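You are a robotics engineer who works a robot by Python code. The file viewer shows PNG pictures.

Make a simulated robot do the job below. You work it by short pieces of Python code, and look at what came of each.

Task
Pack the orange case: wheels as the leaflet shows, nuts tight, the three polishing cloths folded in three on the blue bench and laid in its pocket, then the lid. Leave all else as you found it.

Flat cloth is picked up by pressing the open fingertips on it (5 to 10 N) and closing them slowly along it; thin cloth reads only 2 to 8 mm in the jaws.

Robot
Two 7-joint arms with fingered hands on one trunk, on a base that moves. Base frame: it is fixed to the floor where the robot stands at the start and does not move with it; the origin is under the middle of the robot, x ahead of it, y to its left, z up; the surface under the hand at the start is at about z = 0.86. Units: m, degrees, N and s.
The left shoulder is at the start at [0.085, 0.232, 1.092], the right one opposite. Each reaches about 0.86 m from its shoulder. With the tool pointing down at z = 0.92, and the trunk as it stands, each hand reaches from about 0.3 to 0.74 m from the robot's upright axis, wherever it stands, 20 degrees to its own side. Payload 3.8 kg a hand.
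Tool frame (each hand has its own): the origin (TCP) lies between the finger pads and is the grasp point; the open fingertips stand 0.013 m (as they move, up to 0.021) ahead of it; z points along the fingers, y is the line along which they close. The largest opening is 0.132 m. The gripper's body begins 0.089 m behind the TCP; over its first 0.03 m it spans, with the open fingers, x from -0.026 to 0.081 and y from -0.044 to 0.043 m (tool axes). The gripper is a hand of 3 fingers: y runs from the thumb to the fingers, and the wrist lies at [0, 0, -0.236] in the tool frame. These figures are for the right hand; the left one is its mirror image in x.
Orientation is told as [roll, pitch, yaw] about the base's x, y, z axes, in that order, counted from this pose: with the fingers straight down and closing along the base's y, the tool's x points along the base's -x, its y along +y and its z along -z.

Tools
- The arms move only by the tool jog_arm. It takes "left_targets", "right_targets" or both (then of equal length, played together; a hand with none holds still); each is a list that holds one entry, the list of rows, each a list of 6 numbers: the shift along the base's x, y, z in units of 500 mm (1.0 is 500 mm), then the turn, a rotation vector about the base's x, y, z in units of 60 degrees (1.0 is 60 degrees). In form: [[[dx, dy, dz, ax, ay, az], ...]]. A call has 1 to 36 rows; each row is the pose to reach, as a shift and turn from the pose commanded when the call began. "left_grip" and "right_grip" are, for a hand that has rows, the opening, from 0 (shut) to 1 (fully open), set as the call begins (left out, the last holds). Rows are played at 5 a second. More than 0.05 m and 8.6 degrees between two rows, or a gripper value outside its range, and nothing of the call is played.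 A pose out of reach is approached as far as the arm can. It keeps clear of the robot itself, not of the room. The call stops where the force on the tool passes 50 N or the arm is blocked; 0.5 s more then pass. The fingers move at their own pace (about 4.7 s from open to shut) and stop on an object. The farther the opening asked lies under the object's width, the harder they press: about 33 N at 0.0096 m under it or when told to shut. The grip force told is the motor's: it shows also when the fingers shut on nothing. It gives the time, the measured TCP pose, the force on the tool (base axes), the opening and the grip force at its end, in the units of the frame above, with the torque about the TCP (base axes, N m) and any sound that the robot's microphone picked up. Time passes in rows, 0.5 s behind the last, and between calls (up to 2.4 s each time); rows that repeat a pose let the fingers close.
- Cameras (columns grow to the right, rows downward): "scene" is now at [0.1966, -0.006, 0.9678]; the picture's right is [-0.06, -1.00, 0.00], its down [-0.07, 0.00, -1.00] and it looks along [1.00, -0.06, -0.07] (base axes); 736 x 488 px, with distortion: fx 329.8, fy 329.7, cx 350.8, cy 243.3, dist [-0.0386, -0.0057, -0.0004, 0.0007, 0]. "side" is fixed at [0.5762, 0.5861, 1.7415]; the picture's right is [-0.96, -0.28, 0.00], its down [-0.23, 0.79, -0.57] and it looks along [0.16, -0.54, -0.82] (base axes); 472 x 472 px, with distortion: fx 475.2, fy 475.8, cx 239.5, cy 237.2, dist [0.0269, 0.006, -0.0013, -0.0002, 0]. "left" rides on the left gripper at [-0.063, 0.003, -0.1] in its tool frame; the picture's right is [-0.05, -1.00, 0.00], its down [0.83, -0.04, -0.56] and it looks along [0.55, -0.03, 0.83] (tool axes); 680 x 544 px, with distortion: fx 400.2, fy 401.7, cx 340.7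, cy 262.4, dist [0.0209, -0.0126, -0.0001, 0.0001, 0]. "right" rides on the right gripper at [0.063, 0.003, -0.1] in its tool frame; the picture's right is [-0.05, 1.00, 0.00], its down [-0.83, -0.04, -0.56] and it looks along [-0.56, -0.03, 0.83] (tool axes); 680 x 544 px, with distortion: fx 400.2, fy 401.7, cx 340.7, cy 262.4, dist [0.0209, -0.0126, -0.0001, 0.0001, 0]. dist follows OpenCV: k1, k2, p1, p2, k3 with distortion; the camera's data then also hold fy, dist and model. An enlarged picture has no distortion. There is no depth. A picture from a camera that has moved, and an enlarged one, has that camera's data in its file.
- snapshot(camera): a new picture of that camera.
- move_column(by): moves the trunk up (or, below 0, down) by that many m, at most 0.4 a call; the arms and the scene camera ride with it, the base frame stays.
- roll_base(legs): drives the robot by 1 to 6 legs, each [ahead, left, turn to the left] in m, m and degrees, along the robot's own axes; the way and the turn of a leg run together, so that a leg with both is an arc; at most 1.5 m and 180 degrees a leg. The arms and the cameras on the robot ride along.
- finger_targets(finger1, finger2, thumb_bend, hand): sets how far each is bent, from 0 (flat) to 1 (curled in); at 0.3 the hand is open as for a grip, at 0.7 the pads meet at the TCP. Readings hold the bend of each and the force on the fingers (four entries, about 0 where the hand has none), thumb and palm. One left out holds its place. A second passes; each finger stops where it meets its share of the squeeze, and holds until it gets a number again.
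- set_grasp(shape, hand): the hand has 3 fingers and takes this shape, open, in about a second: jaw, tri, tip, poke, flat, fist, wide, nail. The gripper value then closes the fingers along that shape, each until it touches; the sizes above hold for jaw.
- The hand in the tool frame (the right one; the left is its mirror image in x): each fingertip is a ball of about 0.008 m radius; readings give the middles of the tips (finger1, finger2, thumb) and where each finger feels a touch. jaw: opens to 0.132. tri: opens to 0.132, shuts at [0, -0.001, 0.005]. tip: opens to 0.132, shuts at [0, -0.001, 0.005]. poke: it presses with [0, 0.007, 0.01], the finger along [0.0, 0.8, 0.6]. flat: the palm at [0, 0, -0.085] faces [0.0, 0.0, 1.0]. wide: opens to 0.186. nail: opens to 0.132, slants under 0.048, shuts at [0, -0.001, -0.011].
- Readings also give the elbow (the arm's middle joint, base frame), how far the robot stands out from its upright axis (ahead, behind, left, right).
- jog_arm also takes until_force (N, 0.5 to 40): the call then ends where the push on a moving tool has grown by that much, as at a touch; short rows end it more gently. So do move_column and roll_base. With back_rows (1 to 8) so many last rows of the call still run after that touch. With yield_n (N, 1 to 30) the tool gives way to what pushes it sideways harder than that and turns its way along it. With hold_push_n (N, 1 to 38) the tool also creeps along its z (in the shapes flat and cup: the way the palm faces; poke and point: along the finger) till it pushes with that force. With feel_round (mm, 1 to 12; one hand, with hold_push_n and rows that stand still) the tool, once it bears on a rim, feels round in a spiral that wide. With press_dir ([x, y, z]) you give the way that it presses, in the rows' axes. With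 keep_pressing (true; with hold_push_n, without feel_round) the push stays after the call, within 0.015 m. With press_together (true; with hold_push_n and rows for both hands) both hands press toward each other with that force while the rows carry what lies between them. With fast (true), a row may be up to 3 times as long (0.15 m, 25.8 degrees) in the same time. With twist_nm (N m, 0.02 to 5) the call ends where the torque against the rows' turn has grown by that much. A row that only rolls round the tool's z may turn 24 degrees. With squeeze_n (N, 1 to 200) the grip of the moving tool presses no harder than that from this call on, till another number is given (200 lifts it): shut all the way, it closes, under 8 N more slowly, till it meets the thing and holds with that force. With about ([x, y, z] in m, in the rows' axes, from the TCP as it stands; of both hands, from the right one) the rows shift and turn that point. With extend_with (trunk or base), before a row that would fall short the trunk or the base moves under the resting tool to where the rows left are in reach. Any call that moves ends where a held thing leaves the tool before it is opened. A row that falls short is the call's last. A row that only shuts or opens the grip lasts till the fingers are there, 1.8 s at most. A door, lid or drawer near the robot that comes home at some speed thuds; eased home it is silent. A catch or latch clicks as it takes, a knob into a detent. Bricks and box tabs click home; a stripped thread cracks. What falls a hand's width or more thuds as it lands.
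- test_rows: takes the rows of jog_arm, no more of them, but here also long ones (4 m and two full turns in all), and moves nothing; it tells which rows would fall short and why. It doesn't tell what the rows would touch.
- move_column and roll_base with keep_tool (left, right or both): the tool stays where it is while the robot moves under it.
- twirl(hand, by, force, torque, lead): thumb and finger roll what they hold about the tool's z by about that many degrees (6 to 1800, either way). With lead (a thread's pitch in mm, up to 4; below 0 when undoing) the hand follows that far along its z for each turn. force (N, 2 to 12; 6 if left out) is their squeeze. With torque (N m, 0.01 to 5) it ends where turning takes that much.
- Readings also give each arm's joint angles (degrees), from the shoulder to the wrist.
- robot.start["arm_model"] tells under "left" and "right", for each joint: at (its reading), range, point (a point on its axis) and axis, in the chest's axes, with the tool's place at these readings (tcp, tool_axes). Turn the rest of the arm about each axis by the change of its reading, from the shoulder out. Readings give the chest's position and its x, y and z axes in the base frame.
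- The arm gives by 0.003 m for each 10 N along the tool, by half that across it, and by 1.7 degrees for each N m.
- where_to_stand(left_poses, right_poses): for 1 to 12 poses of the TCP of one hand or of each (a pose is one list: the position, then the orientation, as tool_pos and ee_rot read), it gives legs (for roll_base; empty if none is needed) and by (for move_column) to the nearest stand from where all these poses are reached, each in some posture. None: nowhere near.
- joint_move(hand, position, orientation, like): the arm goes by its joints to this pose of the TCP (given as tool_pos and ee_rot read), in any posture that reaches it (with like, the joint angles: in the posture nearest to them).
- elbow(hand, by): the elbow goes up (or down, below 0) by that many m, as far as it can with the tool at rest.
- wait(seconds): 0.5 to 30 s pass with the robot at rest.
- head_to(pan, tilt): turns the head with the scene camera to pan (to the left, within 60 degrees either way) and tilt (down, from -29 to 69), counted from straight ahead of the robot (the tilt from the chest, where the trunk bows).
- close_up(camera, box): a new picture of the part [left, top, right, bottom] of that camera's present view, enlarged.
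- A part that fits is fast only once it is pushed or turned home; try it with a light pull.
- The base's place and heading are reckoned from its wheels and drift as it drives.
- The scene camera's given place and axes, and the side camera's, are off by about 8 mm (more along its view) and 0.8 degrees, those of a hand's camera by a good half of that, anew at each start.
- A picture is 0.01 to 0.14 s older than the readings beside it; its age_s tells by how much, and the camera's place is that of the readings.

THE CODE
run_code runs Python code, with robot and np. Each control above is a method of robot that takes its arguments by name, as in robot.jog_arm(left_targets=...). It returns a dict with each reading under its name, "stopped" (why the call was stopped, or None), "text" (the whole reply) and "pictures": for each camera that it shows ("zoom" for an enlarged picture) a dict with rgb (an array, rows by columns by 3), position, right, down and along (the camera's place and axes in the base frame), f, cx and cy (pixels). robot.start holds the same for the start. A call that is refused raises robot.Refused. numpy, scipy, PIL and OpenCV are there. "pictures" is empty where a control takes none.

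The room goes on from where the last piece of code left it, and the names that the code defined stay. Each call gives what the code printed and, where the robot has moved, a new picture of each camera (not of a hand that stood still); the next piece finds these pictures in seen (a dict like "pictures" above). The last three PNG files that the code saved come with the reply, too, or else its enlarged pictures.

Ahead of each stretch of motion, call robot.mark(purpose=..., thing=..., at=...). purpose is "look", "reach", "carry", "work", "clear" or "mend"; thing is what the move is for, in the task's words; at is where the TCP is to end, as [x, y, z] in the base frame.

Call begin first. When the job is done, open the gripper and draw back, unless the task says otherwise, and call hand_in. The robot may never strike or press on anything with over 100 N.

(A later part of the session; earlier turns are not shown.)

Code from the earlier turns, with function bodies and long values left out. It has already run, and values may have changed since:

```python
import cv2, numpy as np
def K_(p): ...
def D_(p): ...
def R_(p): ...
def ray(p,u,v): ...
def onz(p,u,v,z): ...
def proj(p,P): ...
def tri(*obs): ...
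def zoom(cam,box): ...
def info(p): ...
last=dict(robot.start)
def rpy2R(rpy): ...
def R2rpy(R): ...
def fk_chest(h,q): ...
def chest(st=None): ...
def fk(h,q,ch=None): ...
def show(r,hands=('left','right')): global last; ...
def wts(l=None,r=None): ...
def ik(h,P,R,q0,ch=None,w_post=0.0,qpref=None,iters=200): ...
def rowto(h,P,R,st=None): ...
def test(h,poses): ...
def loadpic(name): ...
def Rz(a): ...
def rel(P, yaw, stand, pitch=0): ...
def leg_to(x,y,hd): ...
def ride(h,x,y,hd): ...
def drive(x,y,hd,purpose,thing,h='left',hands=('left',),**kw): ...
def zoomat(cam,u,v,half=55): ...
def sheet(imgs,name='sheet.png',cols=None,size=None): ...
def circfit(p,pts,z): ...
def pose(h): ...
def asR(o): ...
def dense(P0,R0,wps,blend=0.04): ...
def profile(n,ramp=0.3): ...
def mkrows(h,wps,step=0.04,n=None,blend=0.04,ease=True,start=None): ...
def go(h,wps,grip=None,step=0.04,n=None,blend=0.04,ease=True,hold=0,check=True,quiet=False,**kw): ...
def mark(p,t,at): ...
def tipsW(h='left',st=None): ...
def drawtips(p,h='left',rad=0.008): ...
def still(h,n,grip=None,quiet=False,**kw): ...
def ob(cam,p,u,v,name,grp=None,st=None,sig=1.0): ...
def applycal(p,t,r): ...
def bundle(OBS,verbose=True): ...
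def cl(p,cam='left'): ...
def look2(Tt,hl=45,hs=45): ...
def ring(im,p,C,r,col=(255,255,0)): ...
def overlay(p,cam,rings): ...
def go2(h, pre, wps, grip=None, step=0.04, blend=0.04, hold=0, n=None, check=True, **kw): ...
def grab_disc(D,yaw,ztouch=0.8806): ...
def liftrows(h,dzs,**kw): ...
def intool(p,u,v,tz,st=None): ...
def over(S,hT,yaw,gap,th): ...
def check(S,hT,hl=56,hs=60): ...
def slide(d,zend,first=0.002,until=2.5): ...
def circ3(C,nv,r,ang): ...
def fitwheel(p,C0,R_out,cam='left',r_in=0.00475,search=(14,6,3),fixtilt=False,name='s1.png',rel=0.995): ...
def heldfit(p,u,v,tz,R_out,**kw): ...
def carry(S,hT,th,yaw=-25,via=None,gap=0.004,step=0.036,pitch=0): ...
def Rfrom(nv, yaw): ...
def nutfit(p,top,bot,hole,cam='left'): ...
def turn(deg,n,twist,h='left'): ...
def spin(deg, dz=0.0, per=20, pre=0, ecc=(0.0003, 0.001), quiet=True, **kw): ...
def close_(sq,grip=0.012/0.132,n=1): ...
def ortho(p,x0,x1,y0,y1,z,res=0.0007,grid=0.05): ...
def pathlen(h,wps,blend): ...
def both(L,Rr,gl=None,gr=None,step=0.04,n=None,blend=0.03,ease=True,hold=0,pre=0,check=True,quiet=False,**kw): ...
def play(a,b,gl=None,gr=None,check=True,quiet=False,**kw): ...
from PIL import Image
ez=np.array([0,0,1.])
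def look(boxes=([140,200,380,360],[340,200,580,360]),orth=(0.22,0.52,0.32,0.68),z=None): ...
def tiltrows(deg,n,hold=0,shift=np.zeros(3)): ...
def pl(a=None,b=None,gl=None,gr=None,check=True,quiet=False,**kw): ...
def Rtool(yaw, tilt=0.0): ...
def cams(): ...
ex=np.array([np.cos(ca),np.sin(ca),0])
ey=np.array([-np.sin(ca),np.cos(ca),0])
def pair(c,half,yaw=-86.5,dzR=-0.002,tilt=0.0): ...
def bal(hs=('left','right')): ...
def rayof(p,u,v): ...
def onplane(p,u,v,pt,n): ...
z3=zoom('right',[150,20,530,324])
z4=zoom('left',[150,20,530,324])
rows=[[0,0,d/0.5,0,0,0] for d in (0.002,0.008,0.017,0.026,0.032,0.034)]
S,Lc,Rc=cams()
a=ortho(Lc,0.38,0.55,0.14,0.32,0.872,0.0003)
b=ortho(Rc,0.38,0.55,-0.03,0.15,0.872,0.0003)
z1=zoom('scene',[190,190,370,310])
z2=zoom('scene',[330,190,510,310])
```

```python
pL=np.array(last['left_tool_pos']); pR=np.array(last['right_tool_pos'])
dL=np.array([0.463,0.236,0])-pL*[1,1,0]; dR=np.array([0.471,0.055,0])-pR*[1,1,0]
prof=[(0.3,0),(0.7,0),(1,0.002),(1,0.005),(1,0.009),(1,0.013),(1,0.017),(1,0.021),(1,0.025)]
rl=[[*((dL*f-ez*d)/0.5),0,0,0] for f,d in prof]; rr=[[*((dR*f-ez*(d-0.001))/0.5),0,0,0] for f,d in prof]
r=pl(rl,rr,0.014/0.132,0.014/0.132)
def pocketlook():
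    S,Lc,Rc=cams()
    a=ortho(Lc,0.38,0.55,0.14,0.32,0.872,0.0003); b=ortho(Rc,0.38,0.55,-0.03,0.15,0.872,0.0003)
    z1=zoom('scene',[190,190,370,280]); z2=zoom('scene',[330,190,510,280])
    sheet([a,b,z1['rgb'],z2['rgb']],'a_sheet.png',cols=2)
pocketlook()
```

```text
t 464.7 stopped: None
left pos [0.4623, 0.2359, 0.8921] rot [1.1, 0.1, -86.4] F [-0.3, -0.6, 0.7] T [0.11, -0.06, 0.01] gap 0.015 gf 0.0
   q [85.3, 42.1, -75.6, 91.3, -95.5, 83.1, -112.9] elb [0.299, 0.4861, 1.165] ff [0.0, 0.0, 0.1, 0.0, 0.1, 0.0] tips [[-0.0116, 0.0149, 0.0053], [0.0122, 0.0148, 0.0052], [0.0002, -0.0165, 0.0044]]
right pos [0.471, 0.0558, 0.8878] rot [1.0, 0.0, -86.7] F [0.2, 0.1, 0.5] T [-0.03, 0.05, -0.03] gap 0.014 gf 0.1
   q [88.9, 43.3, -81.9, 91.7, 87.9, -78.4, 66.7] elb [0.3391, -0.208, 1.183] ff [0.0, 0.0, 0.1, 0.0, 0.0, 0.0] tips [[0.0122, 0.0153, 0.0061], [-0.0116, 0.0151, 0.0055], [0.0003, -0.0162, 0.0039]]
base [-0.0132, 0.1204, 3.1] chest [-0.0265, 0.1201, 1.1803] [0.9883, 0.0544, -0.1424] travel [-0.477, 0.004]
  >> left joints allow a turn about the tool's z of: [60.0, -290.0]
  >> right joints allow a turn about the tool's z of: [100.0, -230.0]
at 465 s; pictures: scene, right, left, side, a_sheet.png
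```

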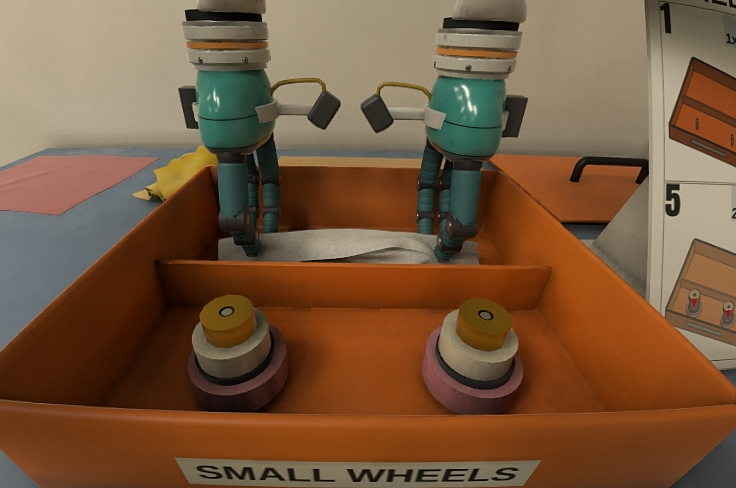

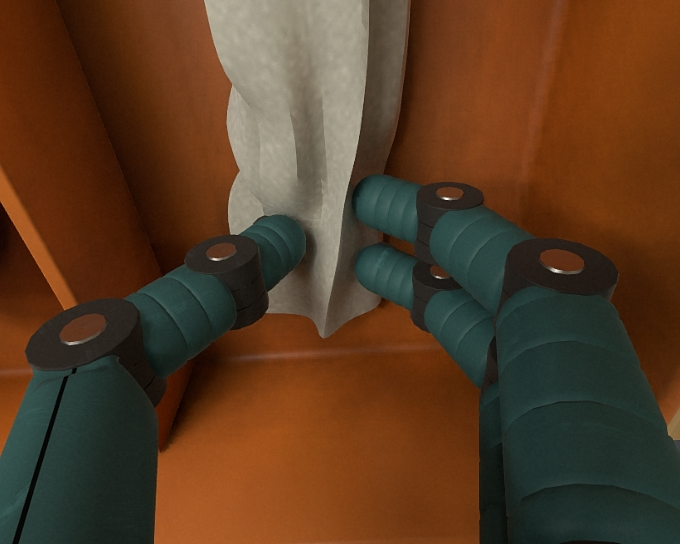

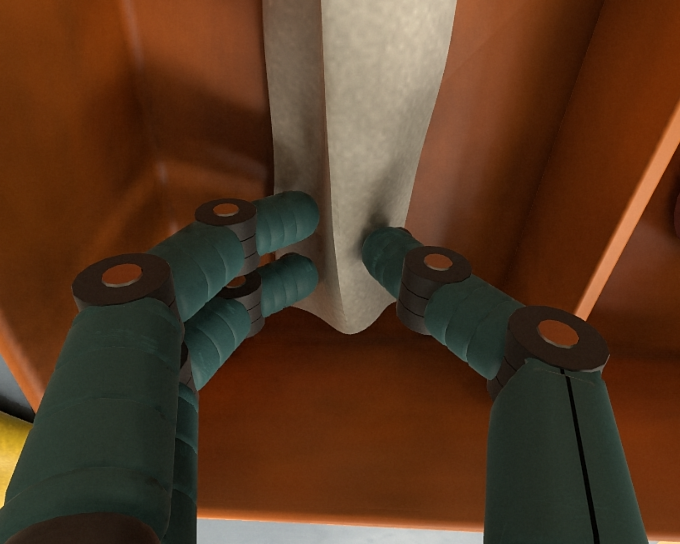

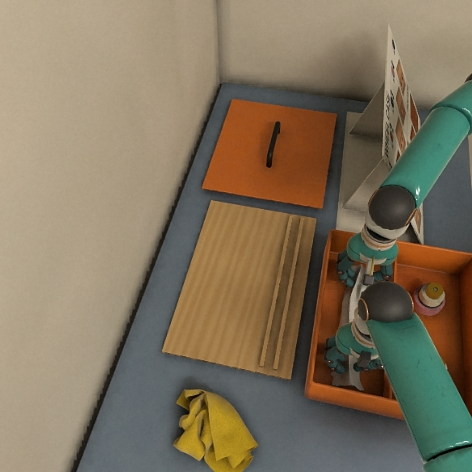

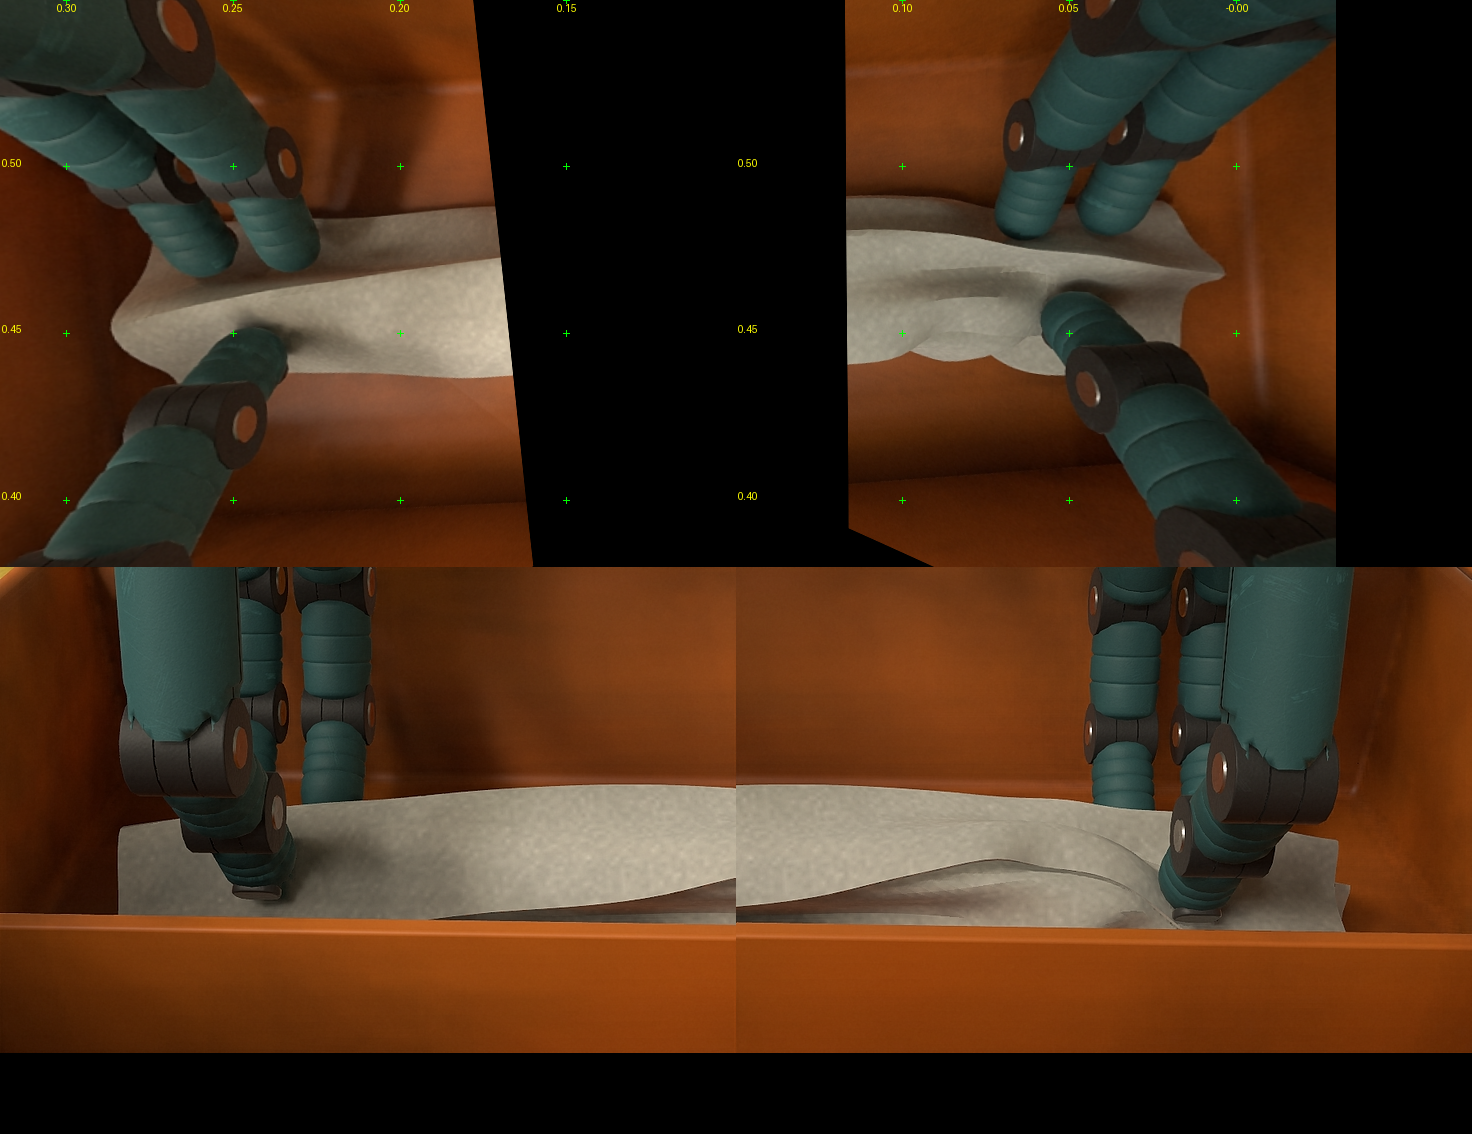

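```python
F0={h:np.array(last[h+'_wrist_force'])-[0,0,0.2] for h in ('left','right')}; T0={h:np.array(last[h+'_torque']) for h in ('left','right')}
rows=[[0,0,-d/0.5,0,0,0] for d in (0.003,0.006,0.008,0.009,0.009,0.009,0.009)]
r=pl(rows,rows,hold_push_n=6)
bal(); pocketlook()
```

```text
t 466.6 stopped: None
left pos [0.4624, 0.236, 0.8791] rot [1.2, 0.0, -86.4] F [-0.7, 0.9, 7.5] T [0.03, -0.05, 0.0] gap 0.013 gf 0.0
   q [84.2, 41.5, -76.3, 90.5, -96.6, 82.0, -113.2] elb [0.299, 0.485, 1.1571] ff [0.0, 0.1, 0.0, 0.0, 0.1, 0.0] tips [[-0.0116, 0.0149, 0.0053], [0.0122, 0.0148, 0.0052], [0.0002, -0.0165, 0.0044]]
right pos [0.4703, 0.0561, 0.8771] rot [0.9, 0.0, -86.6] F [-0.4, -1.1, 8.2] T [-0.08, 0.17, 0.0] gap 0.0123 gf 0.0
   q [87.9, 42.6, -82.2, 90.9, 87.1, -77.7, 66.4] elb [0.3389, -0.2059, 1.1759] ff [0.0, 0.0, 0.0, 0.0, 0.0, 0.0] tips [[0.0116, 0.015, 0.0048], [-0.0116, 0.0151, 0.0055], [-0.0001, -0.0153, 0.005]]
base [-0.0132, 0.1204, 3.1] chest [-0.0279, 0.1202, 1.1802] [0.9885, 0.0544, -0.1412] travel [-0.477, 0.004]
  >> left joints allow a turn about the tool's z of: [50.0, -300.0]
  >> right joints allow a turn about the tool's z of: [100.0, -230.0]
left Fz 7.0 cop along y -0.0016 (half span 0.0157) share fingers 0.45 cop x -0.0139
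right Fz 7.9 cop along y -0.0145 (half span 0.0152) share fingers 0.02 cop x -0.0037
at 467 s; pictures: scene, right, left, side, a_sheet.png
```

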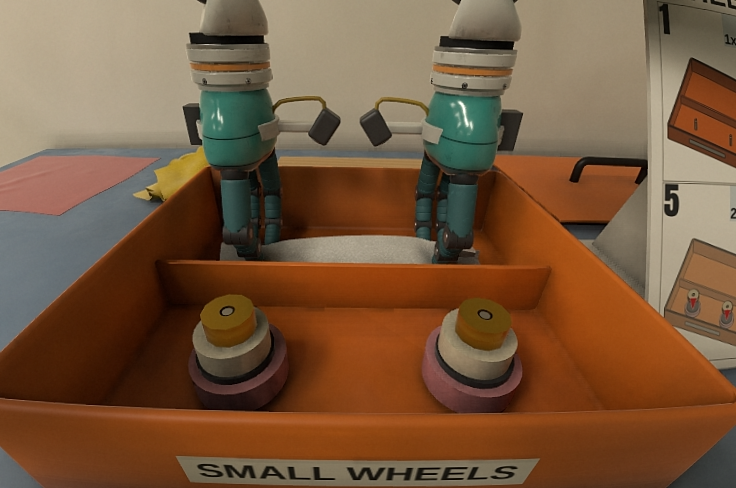

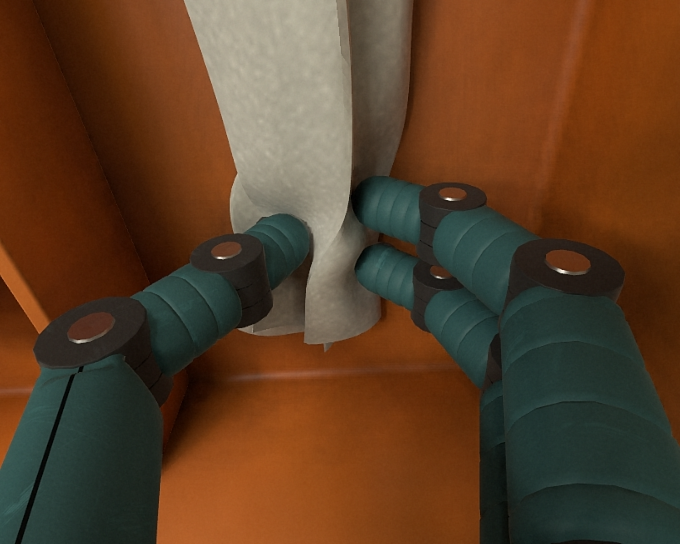

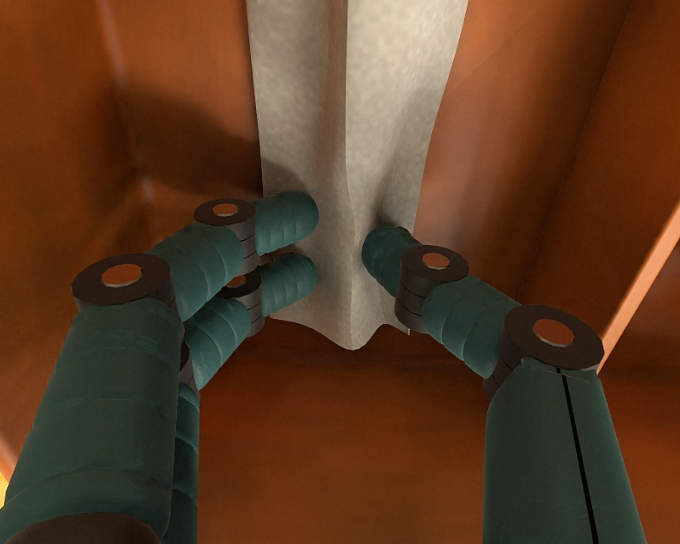

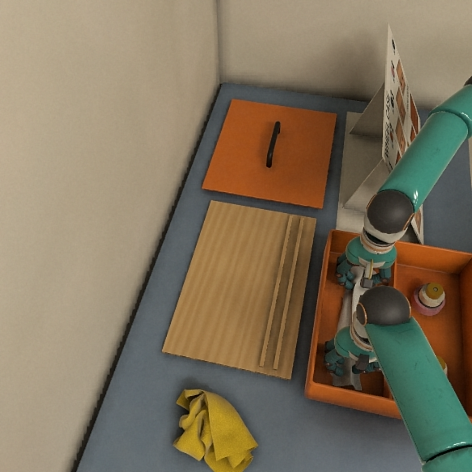

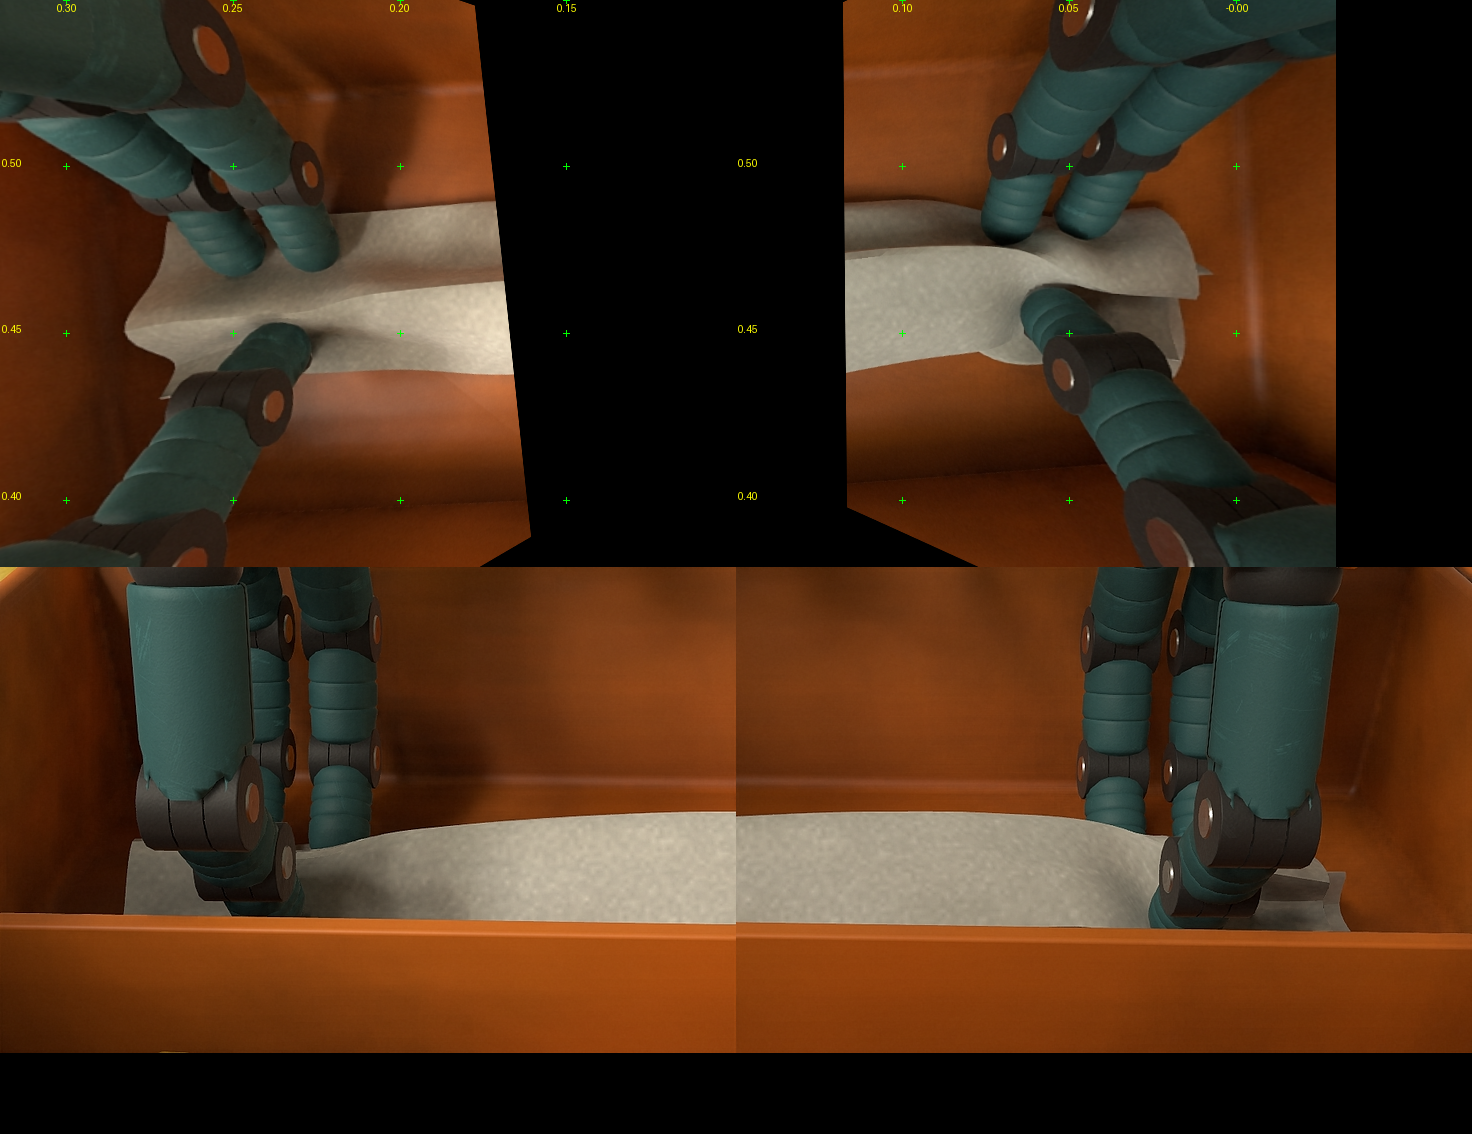

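```python
r=pl(tiltrows(0.3,1,4),tiltrows(2.0,1,4),0.028/0.132,0.028/0.132,hold_push_n=6)
bal(); pocketlook()
```

```text
t 468.1 stopped: None
left pos [0.4632, 0.2358, 0.8768] rot [0.9, 0.0, -86.4] F [1.4, -0.4, 4.4] T [0.11, -0.12, 0.01] gap 0.022 gf 2.6
   q [84.1, 41.2, -76.4, 90.1, -96.5, 81.9, -113.4] elb [0.299, 0.484, 1.1559] ff [0.0, 0.1, 0.1, 0.0, 0.0, 0.0] tips [[-0.0118, 0.0156, 0.0039], [0.0116, 0.0161, 0.004], [0.0003, -0.0147, 0.0011]]
right pos [0.471, 0.0554, 0.8732] rot [-1.0, 0.0, -86.6] F [-0.2, 0.4, 2.9] T [-0.04, 0.05, -0.02] gap 0.022 gf 3.6
   q [87.5, 41.9, -81.9, 88.8, 88.6, -78.4, 64.5] elb [0.34, -0.2032, 1.173] ff [0.0, 0.0, 0.1, 0.0, 0.0, 0.0] tips [[0.0116, 0.0121, 0.0032], [-0.0122, 0.0117, 0.0023], [0.0004, -0.0157, 0.0009]]
base [-0.0131, 0.1204, 3.1] chest [-0.0268, 0.1205, 1.1804] [0.9884, 0.0544, -0.1419] travel [-0.477, 0.004]
  >> left joints allow a turn about the tool's z of: [50.0, -300.0]
  >> right joints allow a turn about the tool's z of: [100.0, -230.0]
left Fz 3.9 cop along y 0.0101 (half span 0.0152) share fingers 0.83 cop x -0.0013
right Fz 2.6 cop along y 0.0015 (half span 0.0139) share fingers 0.56 cop x -0.0053
at 469 s; pictures: scene, right, left, side, a_sheet.png
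```

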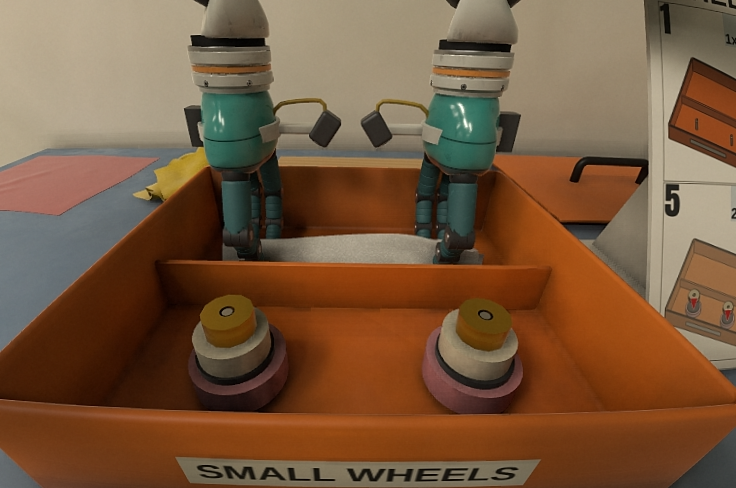

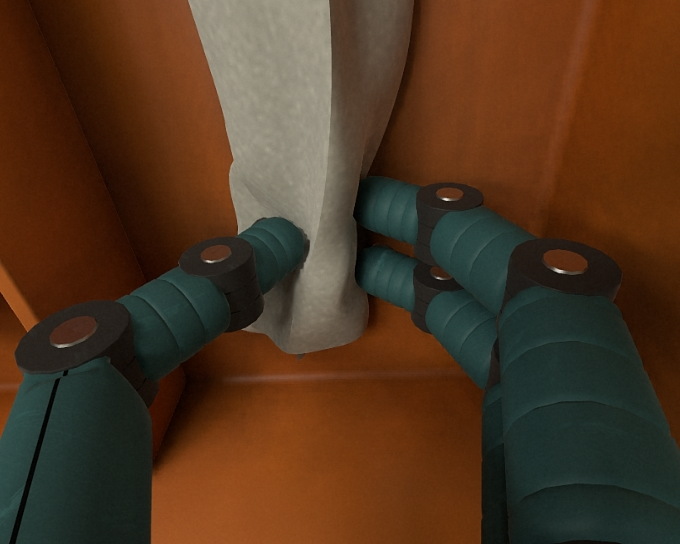

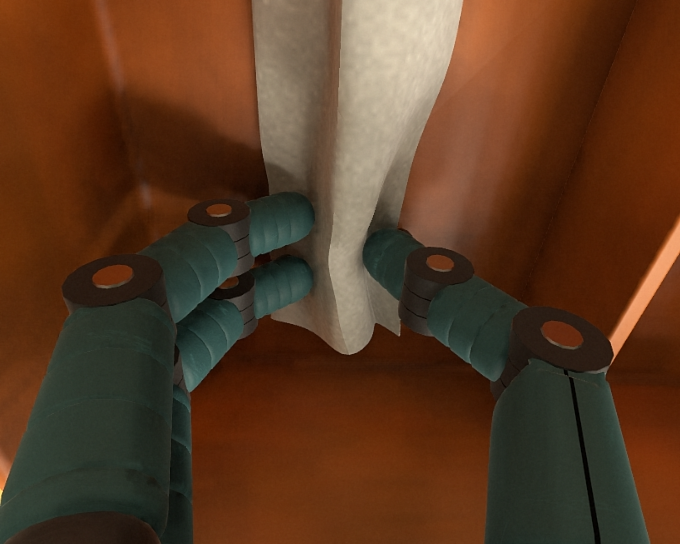

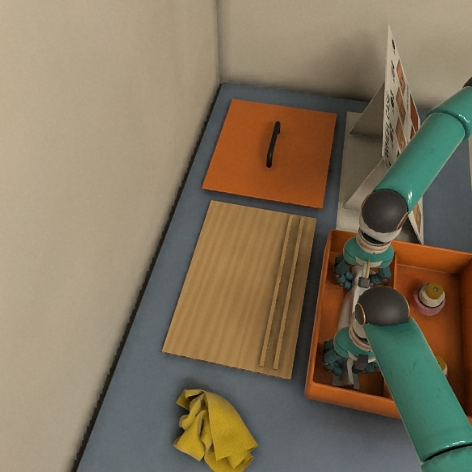

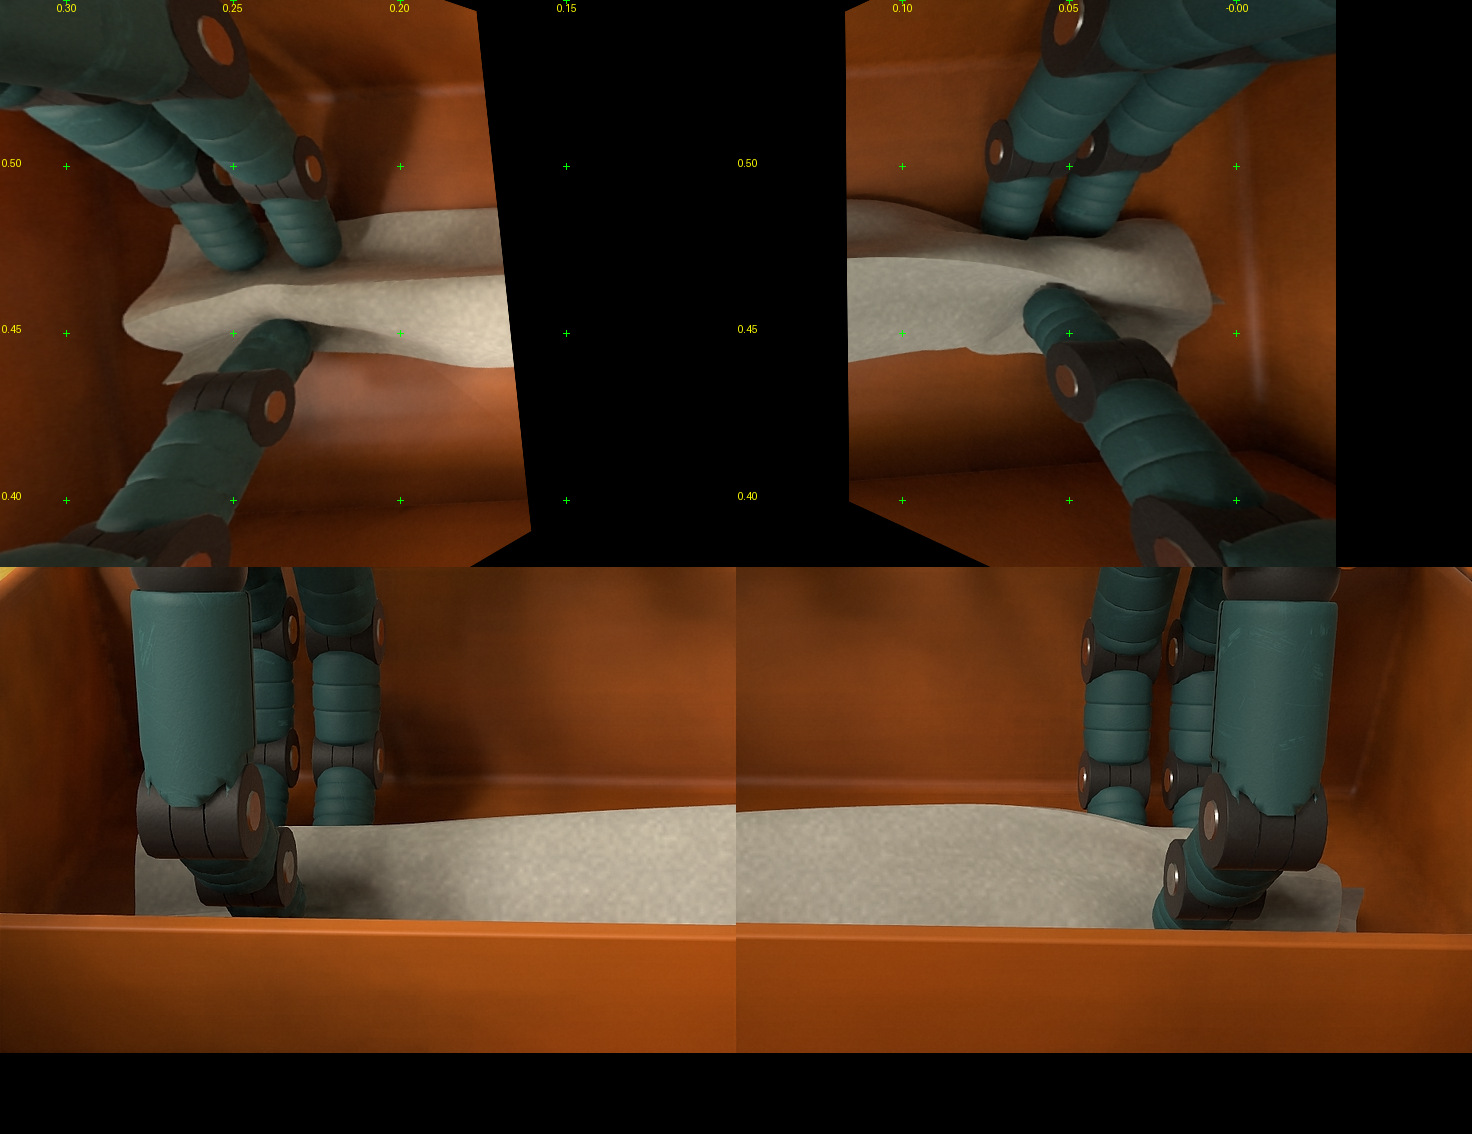

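```python
rl=[[0,0,0.0008*min(i,4)/4/0.5,*(ey*0/60)] for i in range(1,8)]
rr=[[*((ez*0.0008*min(i,4)/4-ex*0.002*min(i,4)/4)/0.5),*(ey*(-1.3*min(i,5)/5)/60)] for i in range(1,8)]
r=pl(rl,rr,0.05/0.132,0.05/0.132)
bal(); pocketlook()
```

```text
t 471.8 stopped: None
left pos [0.4629, 0.2357, 0.8772] rot [0.9, 0.0, -86.4] F [0.6, -0.4, 2.2] T [0.07, -0.04, 0.01] gap 0.0377 gf 0.8
   q [84.1, 41.3, -76.4, 90.2, -96.5, 81.9, -113.3] elb [0.299, 0.484, 1.1559] ff [0.0, 0.3, 0.0, 0.0, 1.3, 0.0] tips [[-0.0117, 0.0284, 0.006], [0.0118, 0.0284, 0.0051], [0.0001, -0.0245, 0.0033]]
right pos [0.4687, 0.0561, 0.8752] rot [0.0, 0.2, -86.6] F [-0.3, 0.0, 6.3] T [-0.02, 0.24, -0.02] gap 0.0517 gf 0.1
   q [87.5, 42.6, -81.9, 90.5, 87.6, -77.9, 65.9] elb [0.339, -0.207, 1.1739] ff [0.0, 0.0, 0.0, 0.1, 0.0, 0.1] tips [[0.012, 0.0332, 0.0058], [-0.0117, 0.0326, 0.0047], [0.0, -0.0372, 0.0042]]
base [-0.0132, 0.1204, 3.1] chest [-0.0269, 0.1204, 1.1804] [0.9884, 0.0544, -0.1419] travel [-0.477, 0.004]
  >> left_touch: [-, -, [-0.0019, -0.0275, 0.0129]]
  >> left joints allow a turn about the tool's z of: [50.0, -300.0]
  >> right joints allow a turn about the tool's z of: [100.0, -230.0]
left Fz 1.7 cop along y -0.0196 (half span 0.0265) share fingers 0.13 cop x -0.0238
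right Fz 6.0 cop along y -0.0305 (half span 0.0352) share fingers 0.07 cop x 0.0037
at 472 s; pictures: scene, right, left, side, a_sheet.png
```

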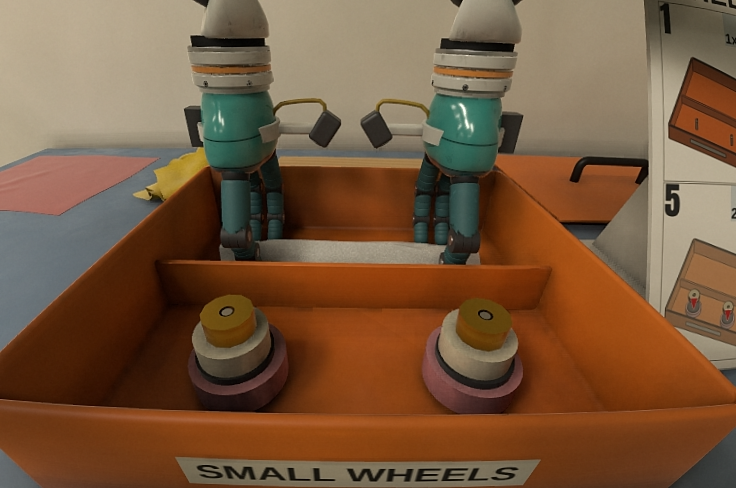

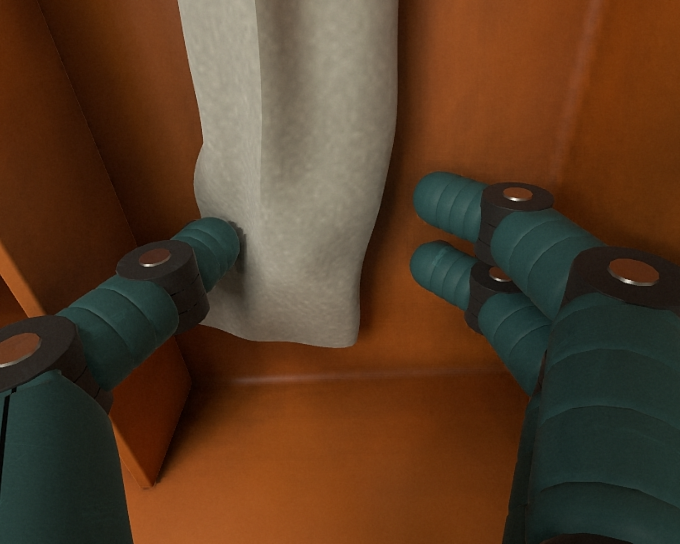

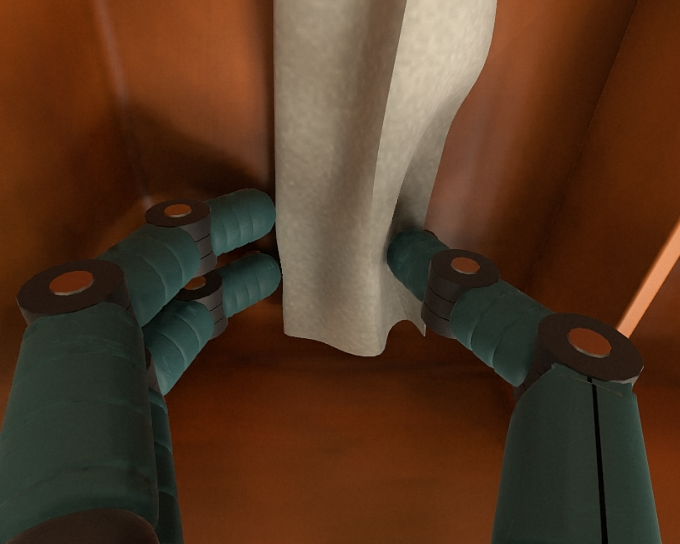

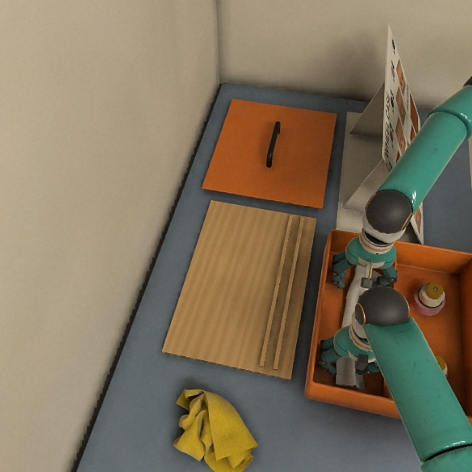

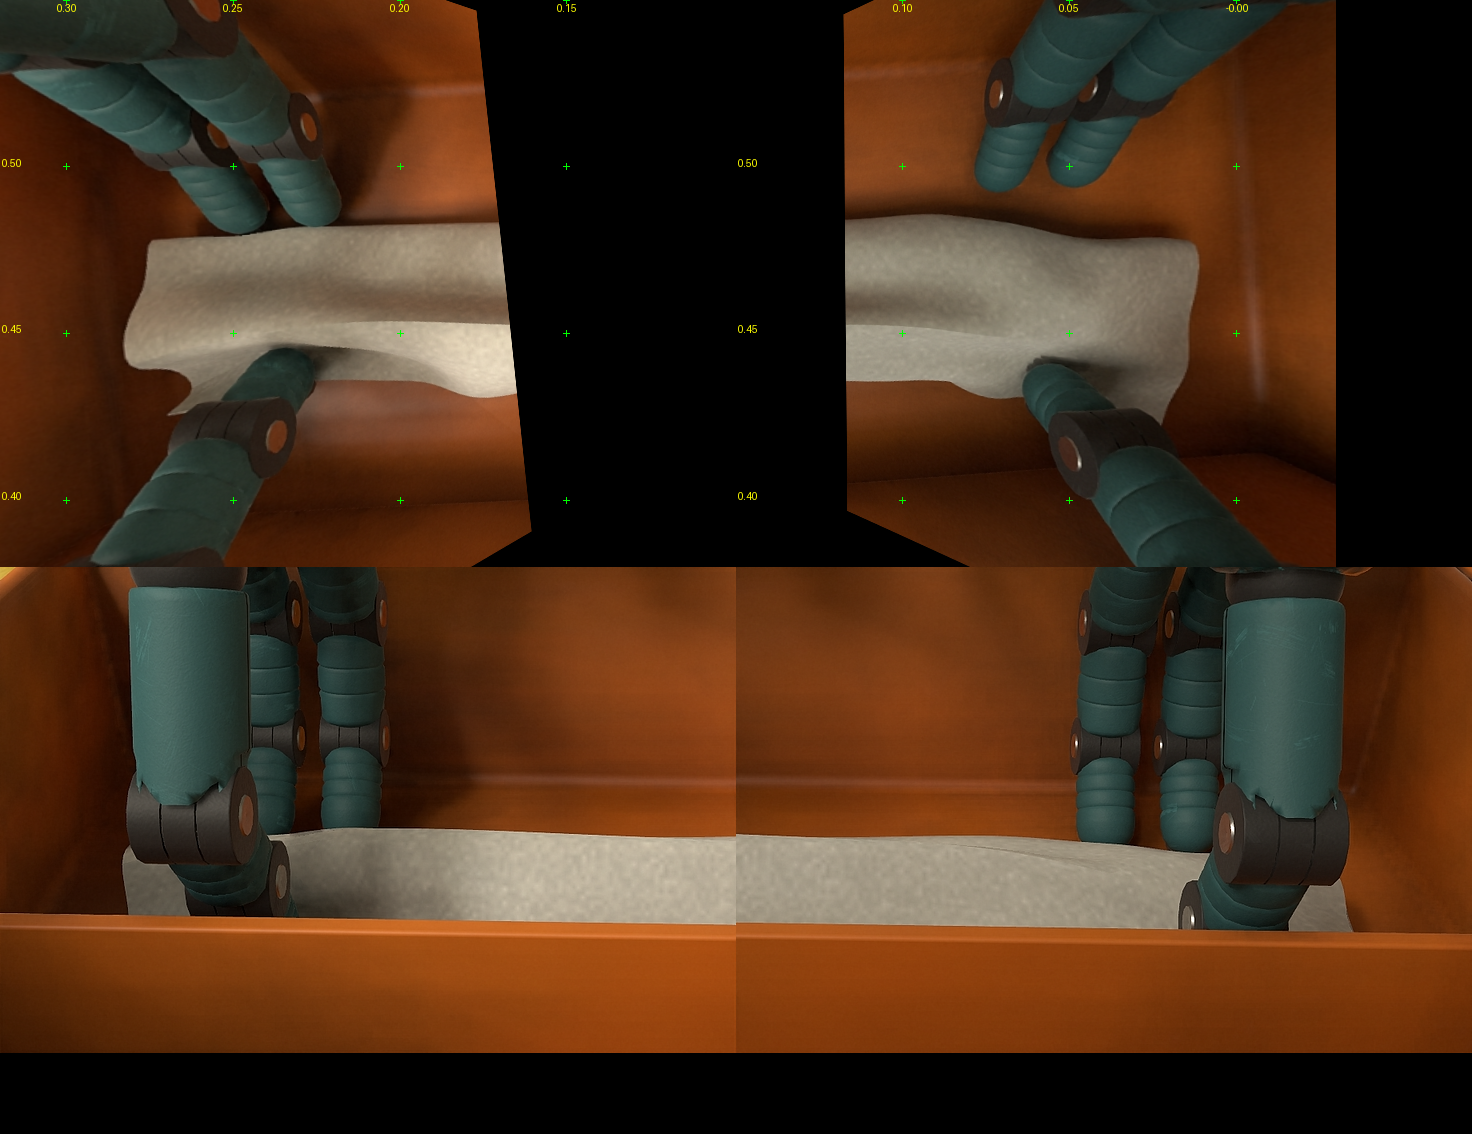

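```python
z1=zoom('side',[315,340,385,410]); z2=zoom('side',[330,245,390,305]); z3=zoom('left',[260,230,460,390]); z4=zoom('right',[180,230,380,390])
sheet([np.array(Image.fromarray(z['rgb']).resize((680,680))) for z in (z1,z2)]+[z3['rgb'],z4['rgb']],'a_sheet.png',cols=2)
```

```text
at 472 s; pictures: a_sheet.png
```

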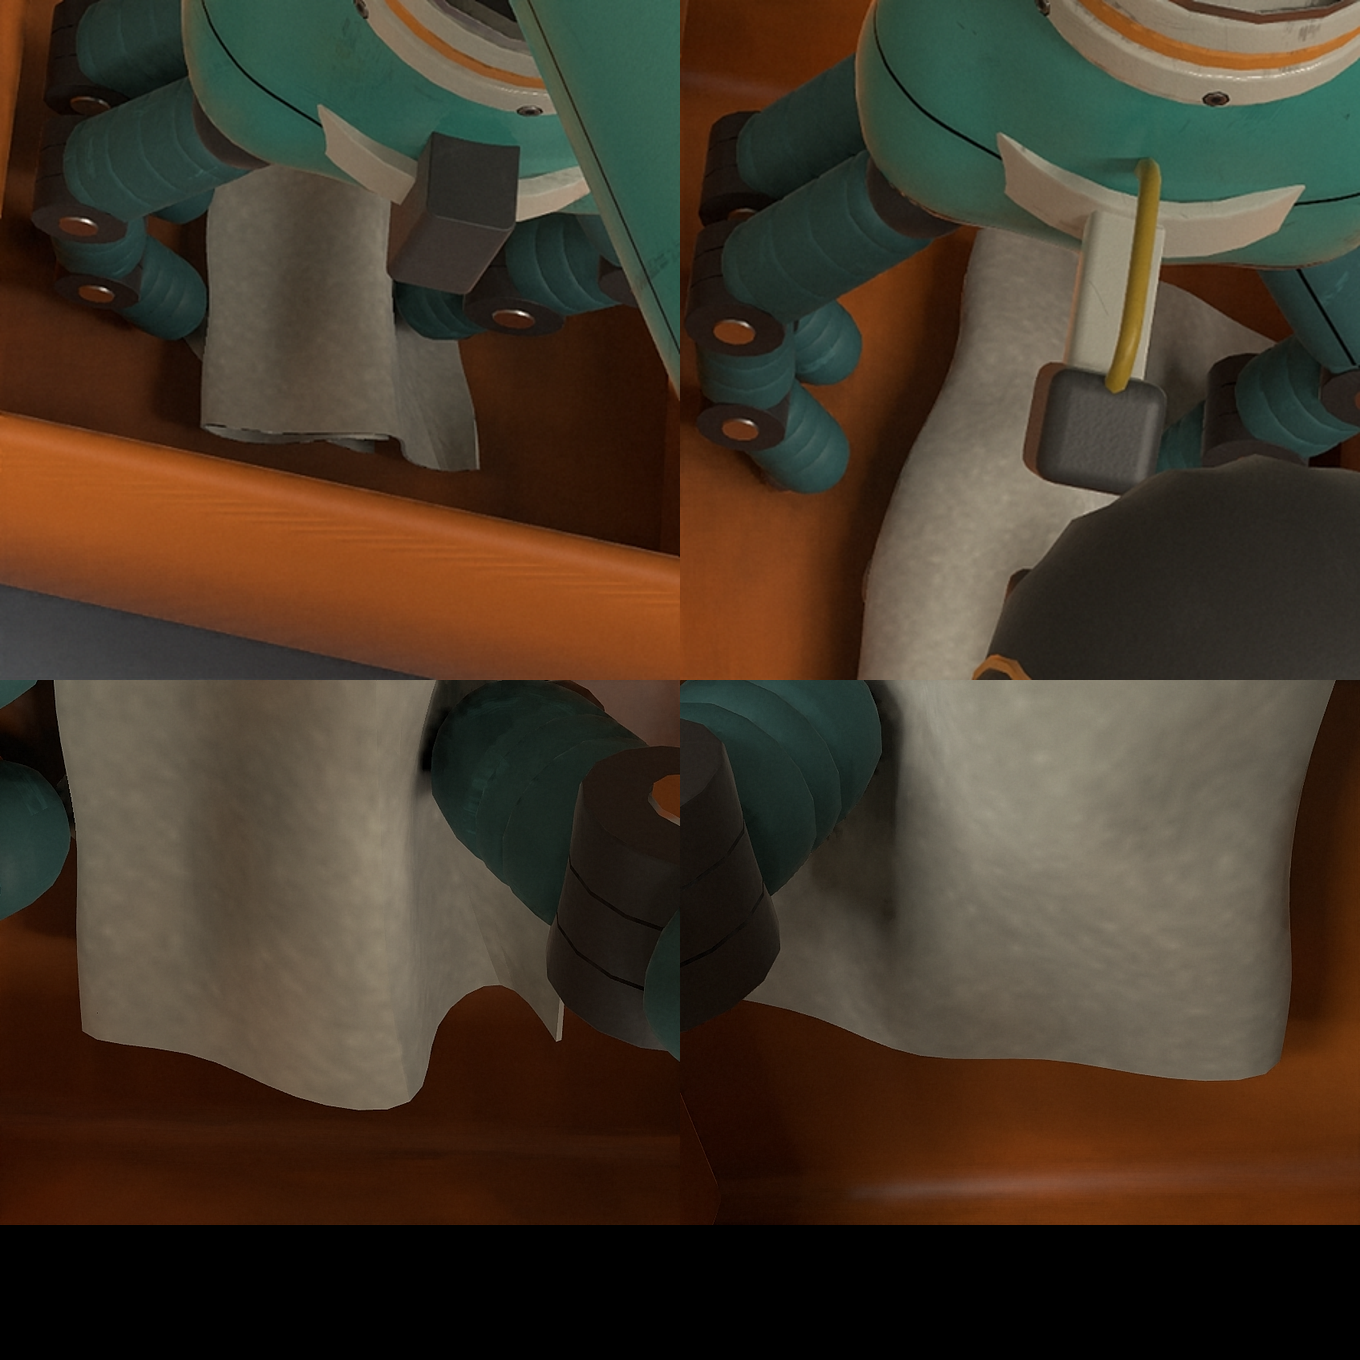

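```python
mark('clear','folded beige polishing cloth: lift the hands off it',np.array(last['left_tool_pos'])+[0,0,0.045])
rows=[[0,0,d/0.5,0,0,0] for d in (0.003,0.01,0.022,0.034,0.042,0.045)]
r=pl(rows,rows,0.04/0.132,0.04/0.132)
pocketlook()
z1=zoom('side',[315,350,385,410]); z2=zoom('side',[325,265,395,335])
sheet([np.array(Image.fromarray(z['rgb']).resize((680,680))) for z in (z1,z2)],'a_side.png',cols=2)
```

```text
t 473.5 stopped: None
left pos [0.4629, 0.2357, 0.9216] rot [0.9, 0.1, -86.4] F [-0.1, -0.2, 0.4] T [0.05, -0.03, 0.01] gap 0.0395 gf 0.2
   q [87.7, 43.1, -74.0, 91.9, -93.0, 85.7, -112.9] elb [0.3001, 0.488, 1.1802] ff [0.1, 0.1, 0.0, 0.1, 0.0, 0.1] tips [[-0.0117, 0.0284, 0.006], [0.0118, 0.0284, 0.0051], [0.0004, -0.0285, 0.0043]]
right pos [0.469, 0.0554, 0.9189] rot [0.2, 0.1, -86.6] F [0.3, 0.0, 0.2] T [-0.02, 0.04, -0.02] gap 0.04 gf 0.0
   q [90.7, 44.6, -79.2, 92.5, 90.6, -81.9, 66.3] elb [0.338, -0.211, 1.1961] ff [0.0, 0.0, 0.0, 0.0, 0.0, 0.1] tips [[0.0122, 0.027, 0.0049], [-0.0116, 0.0266, 0.0043], [-0.0005, -0.0291, 0.0046]]
base [-0.0132, 0.1204, 3.1] chest [-0.0265, 0.1204, 1.1803] [0.9883, 0.0544, -0.1426] travel [-0.477, 0.004]
  >> left joints allow a turn about the tool's z of: [50.0, -280.0]
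  >> right joints allow a turn about the tool's z of: [100.0, -230.0]
at 474 s; pictures: scene, right, left, side, a_sheet.png, a_side.png
```

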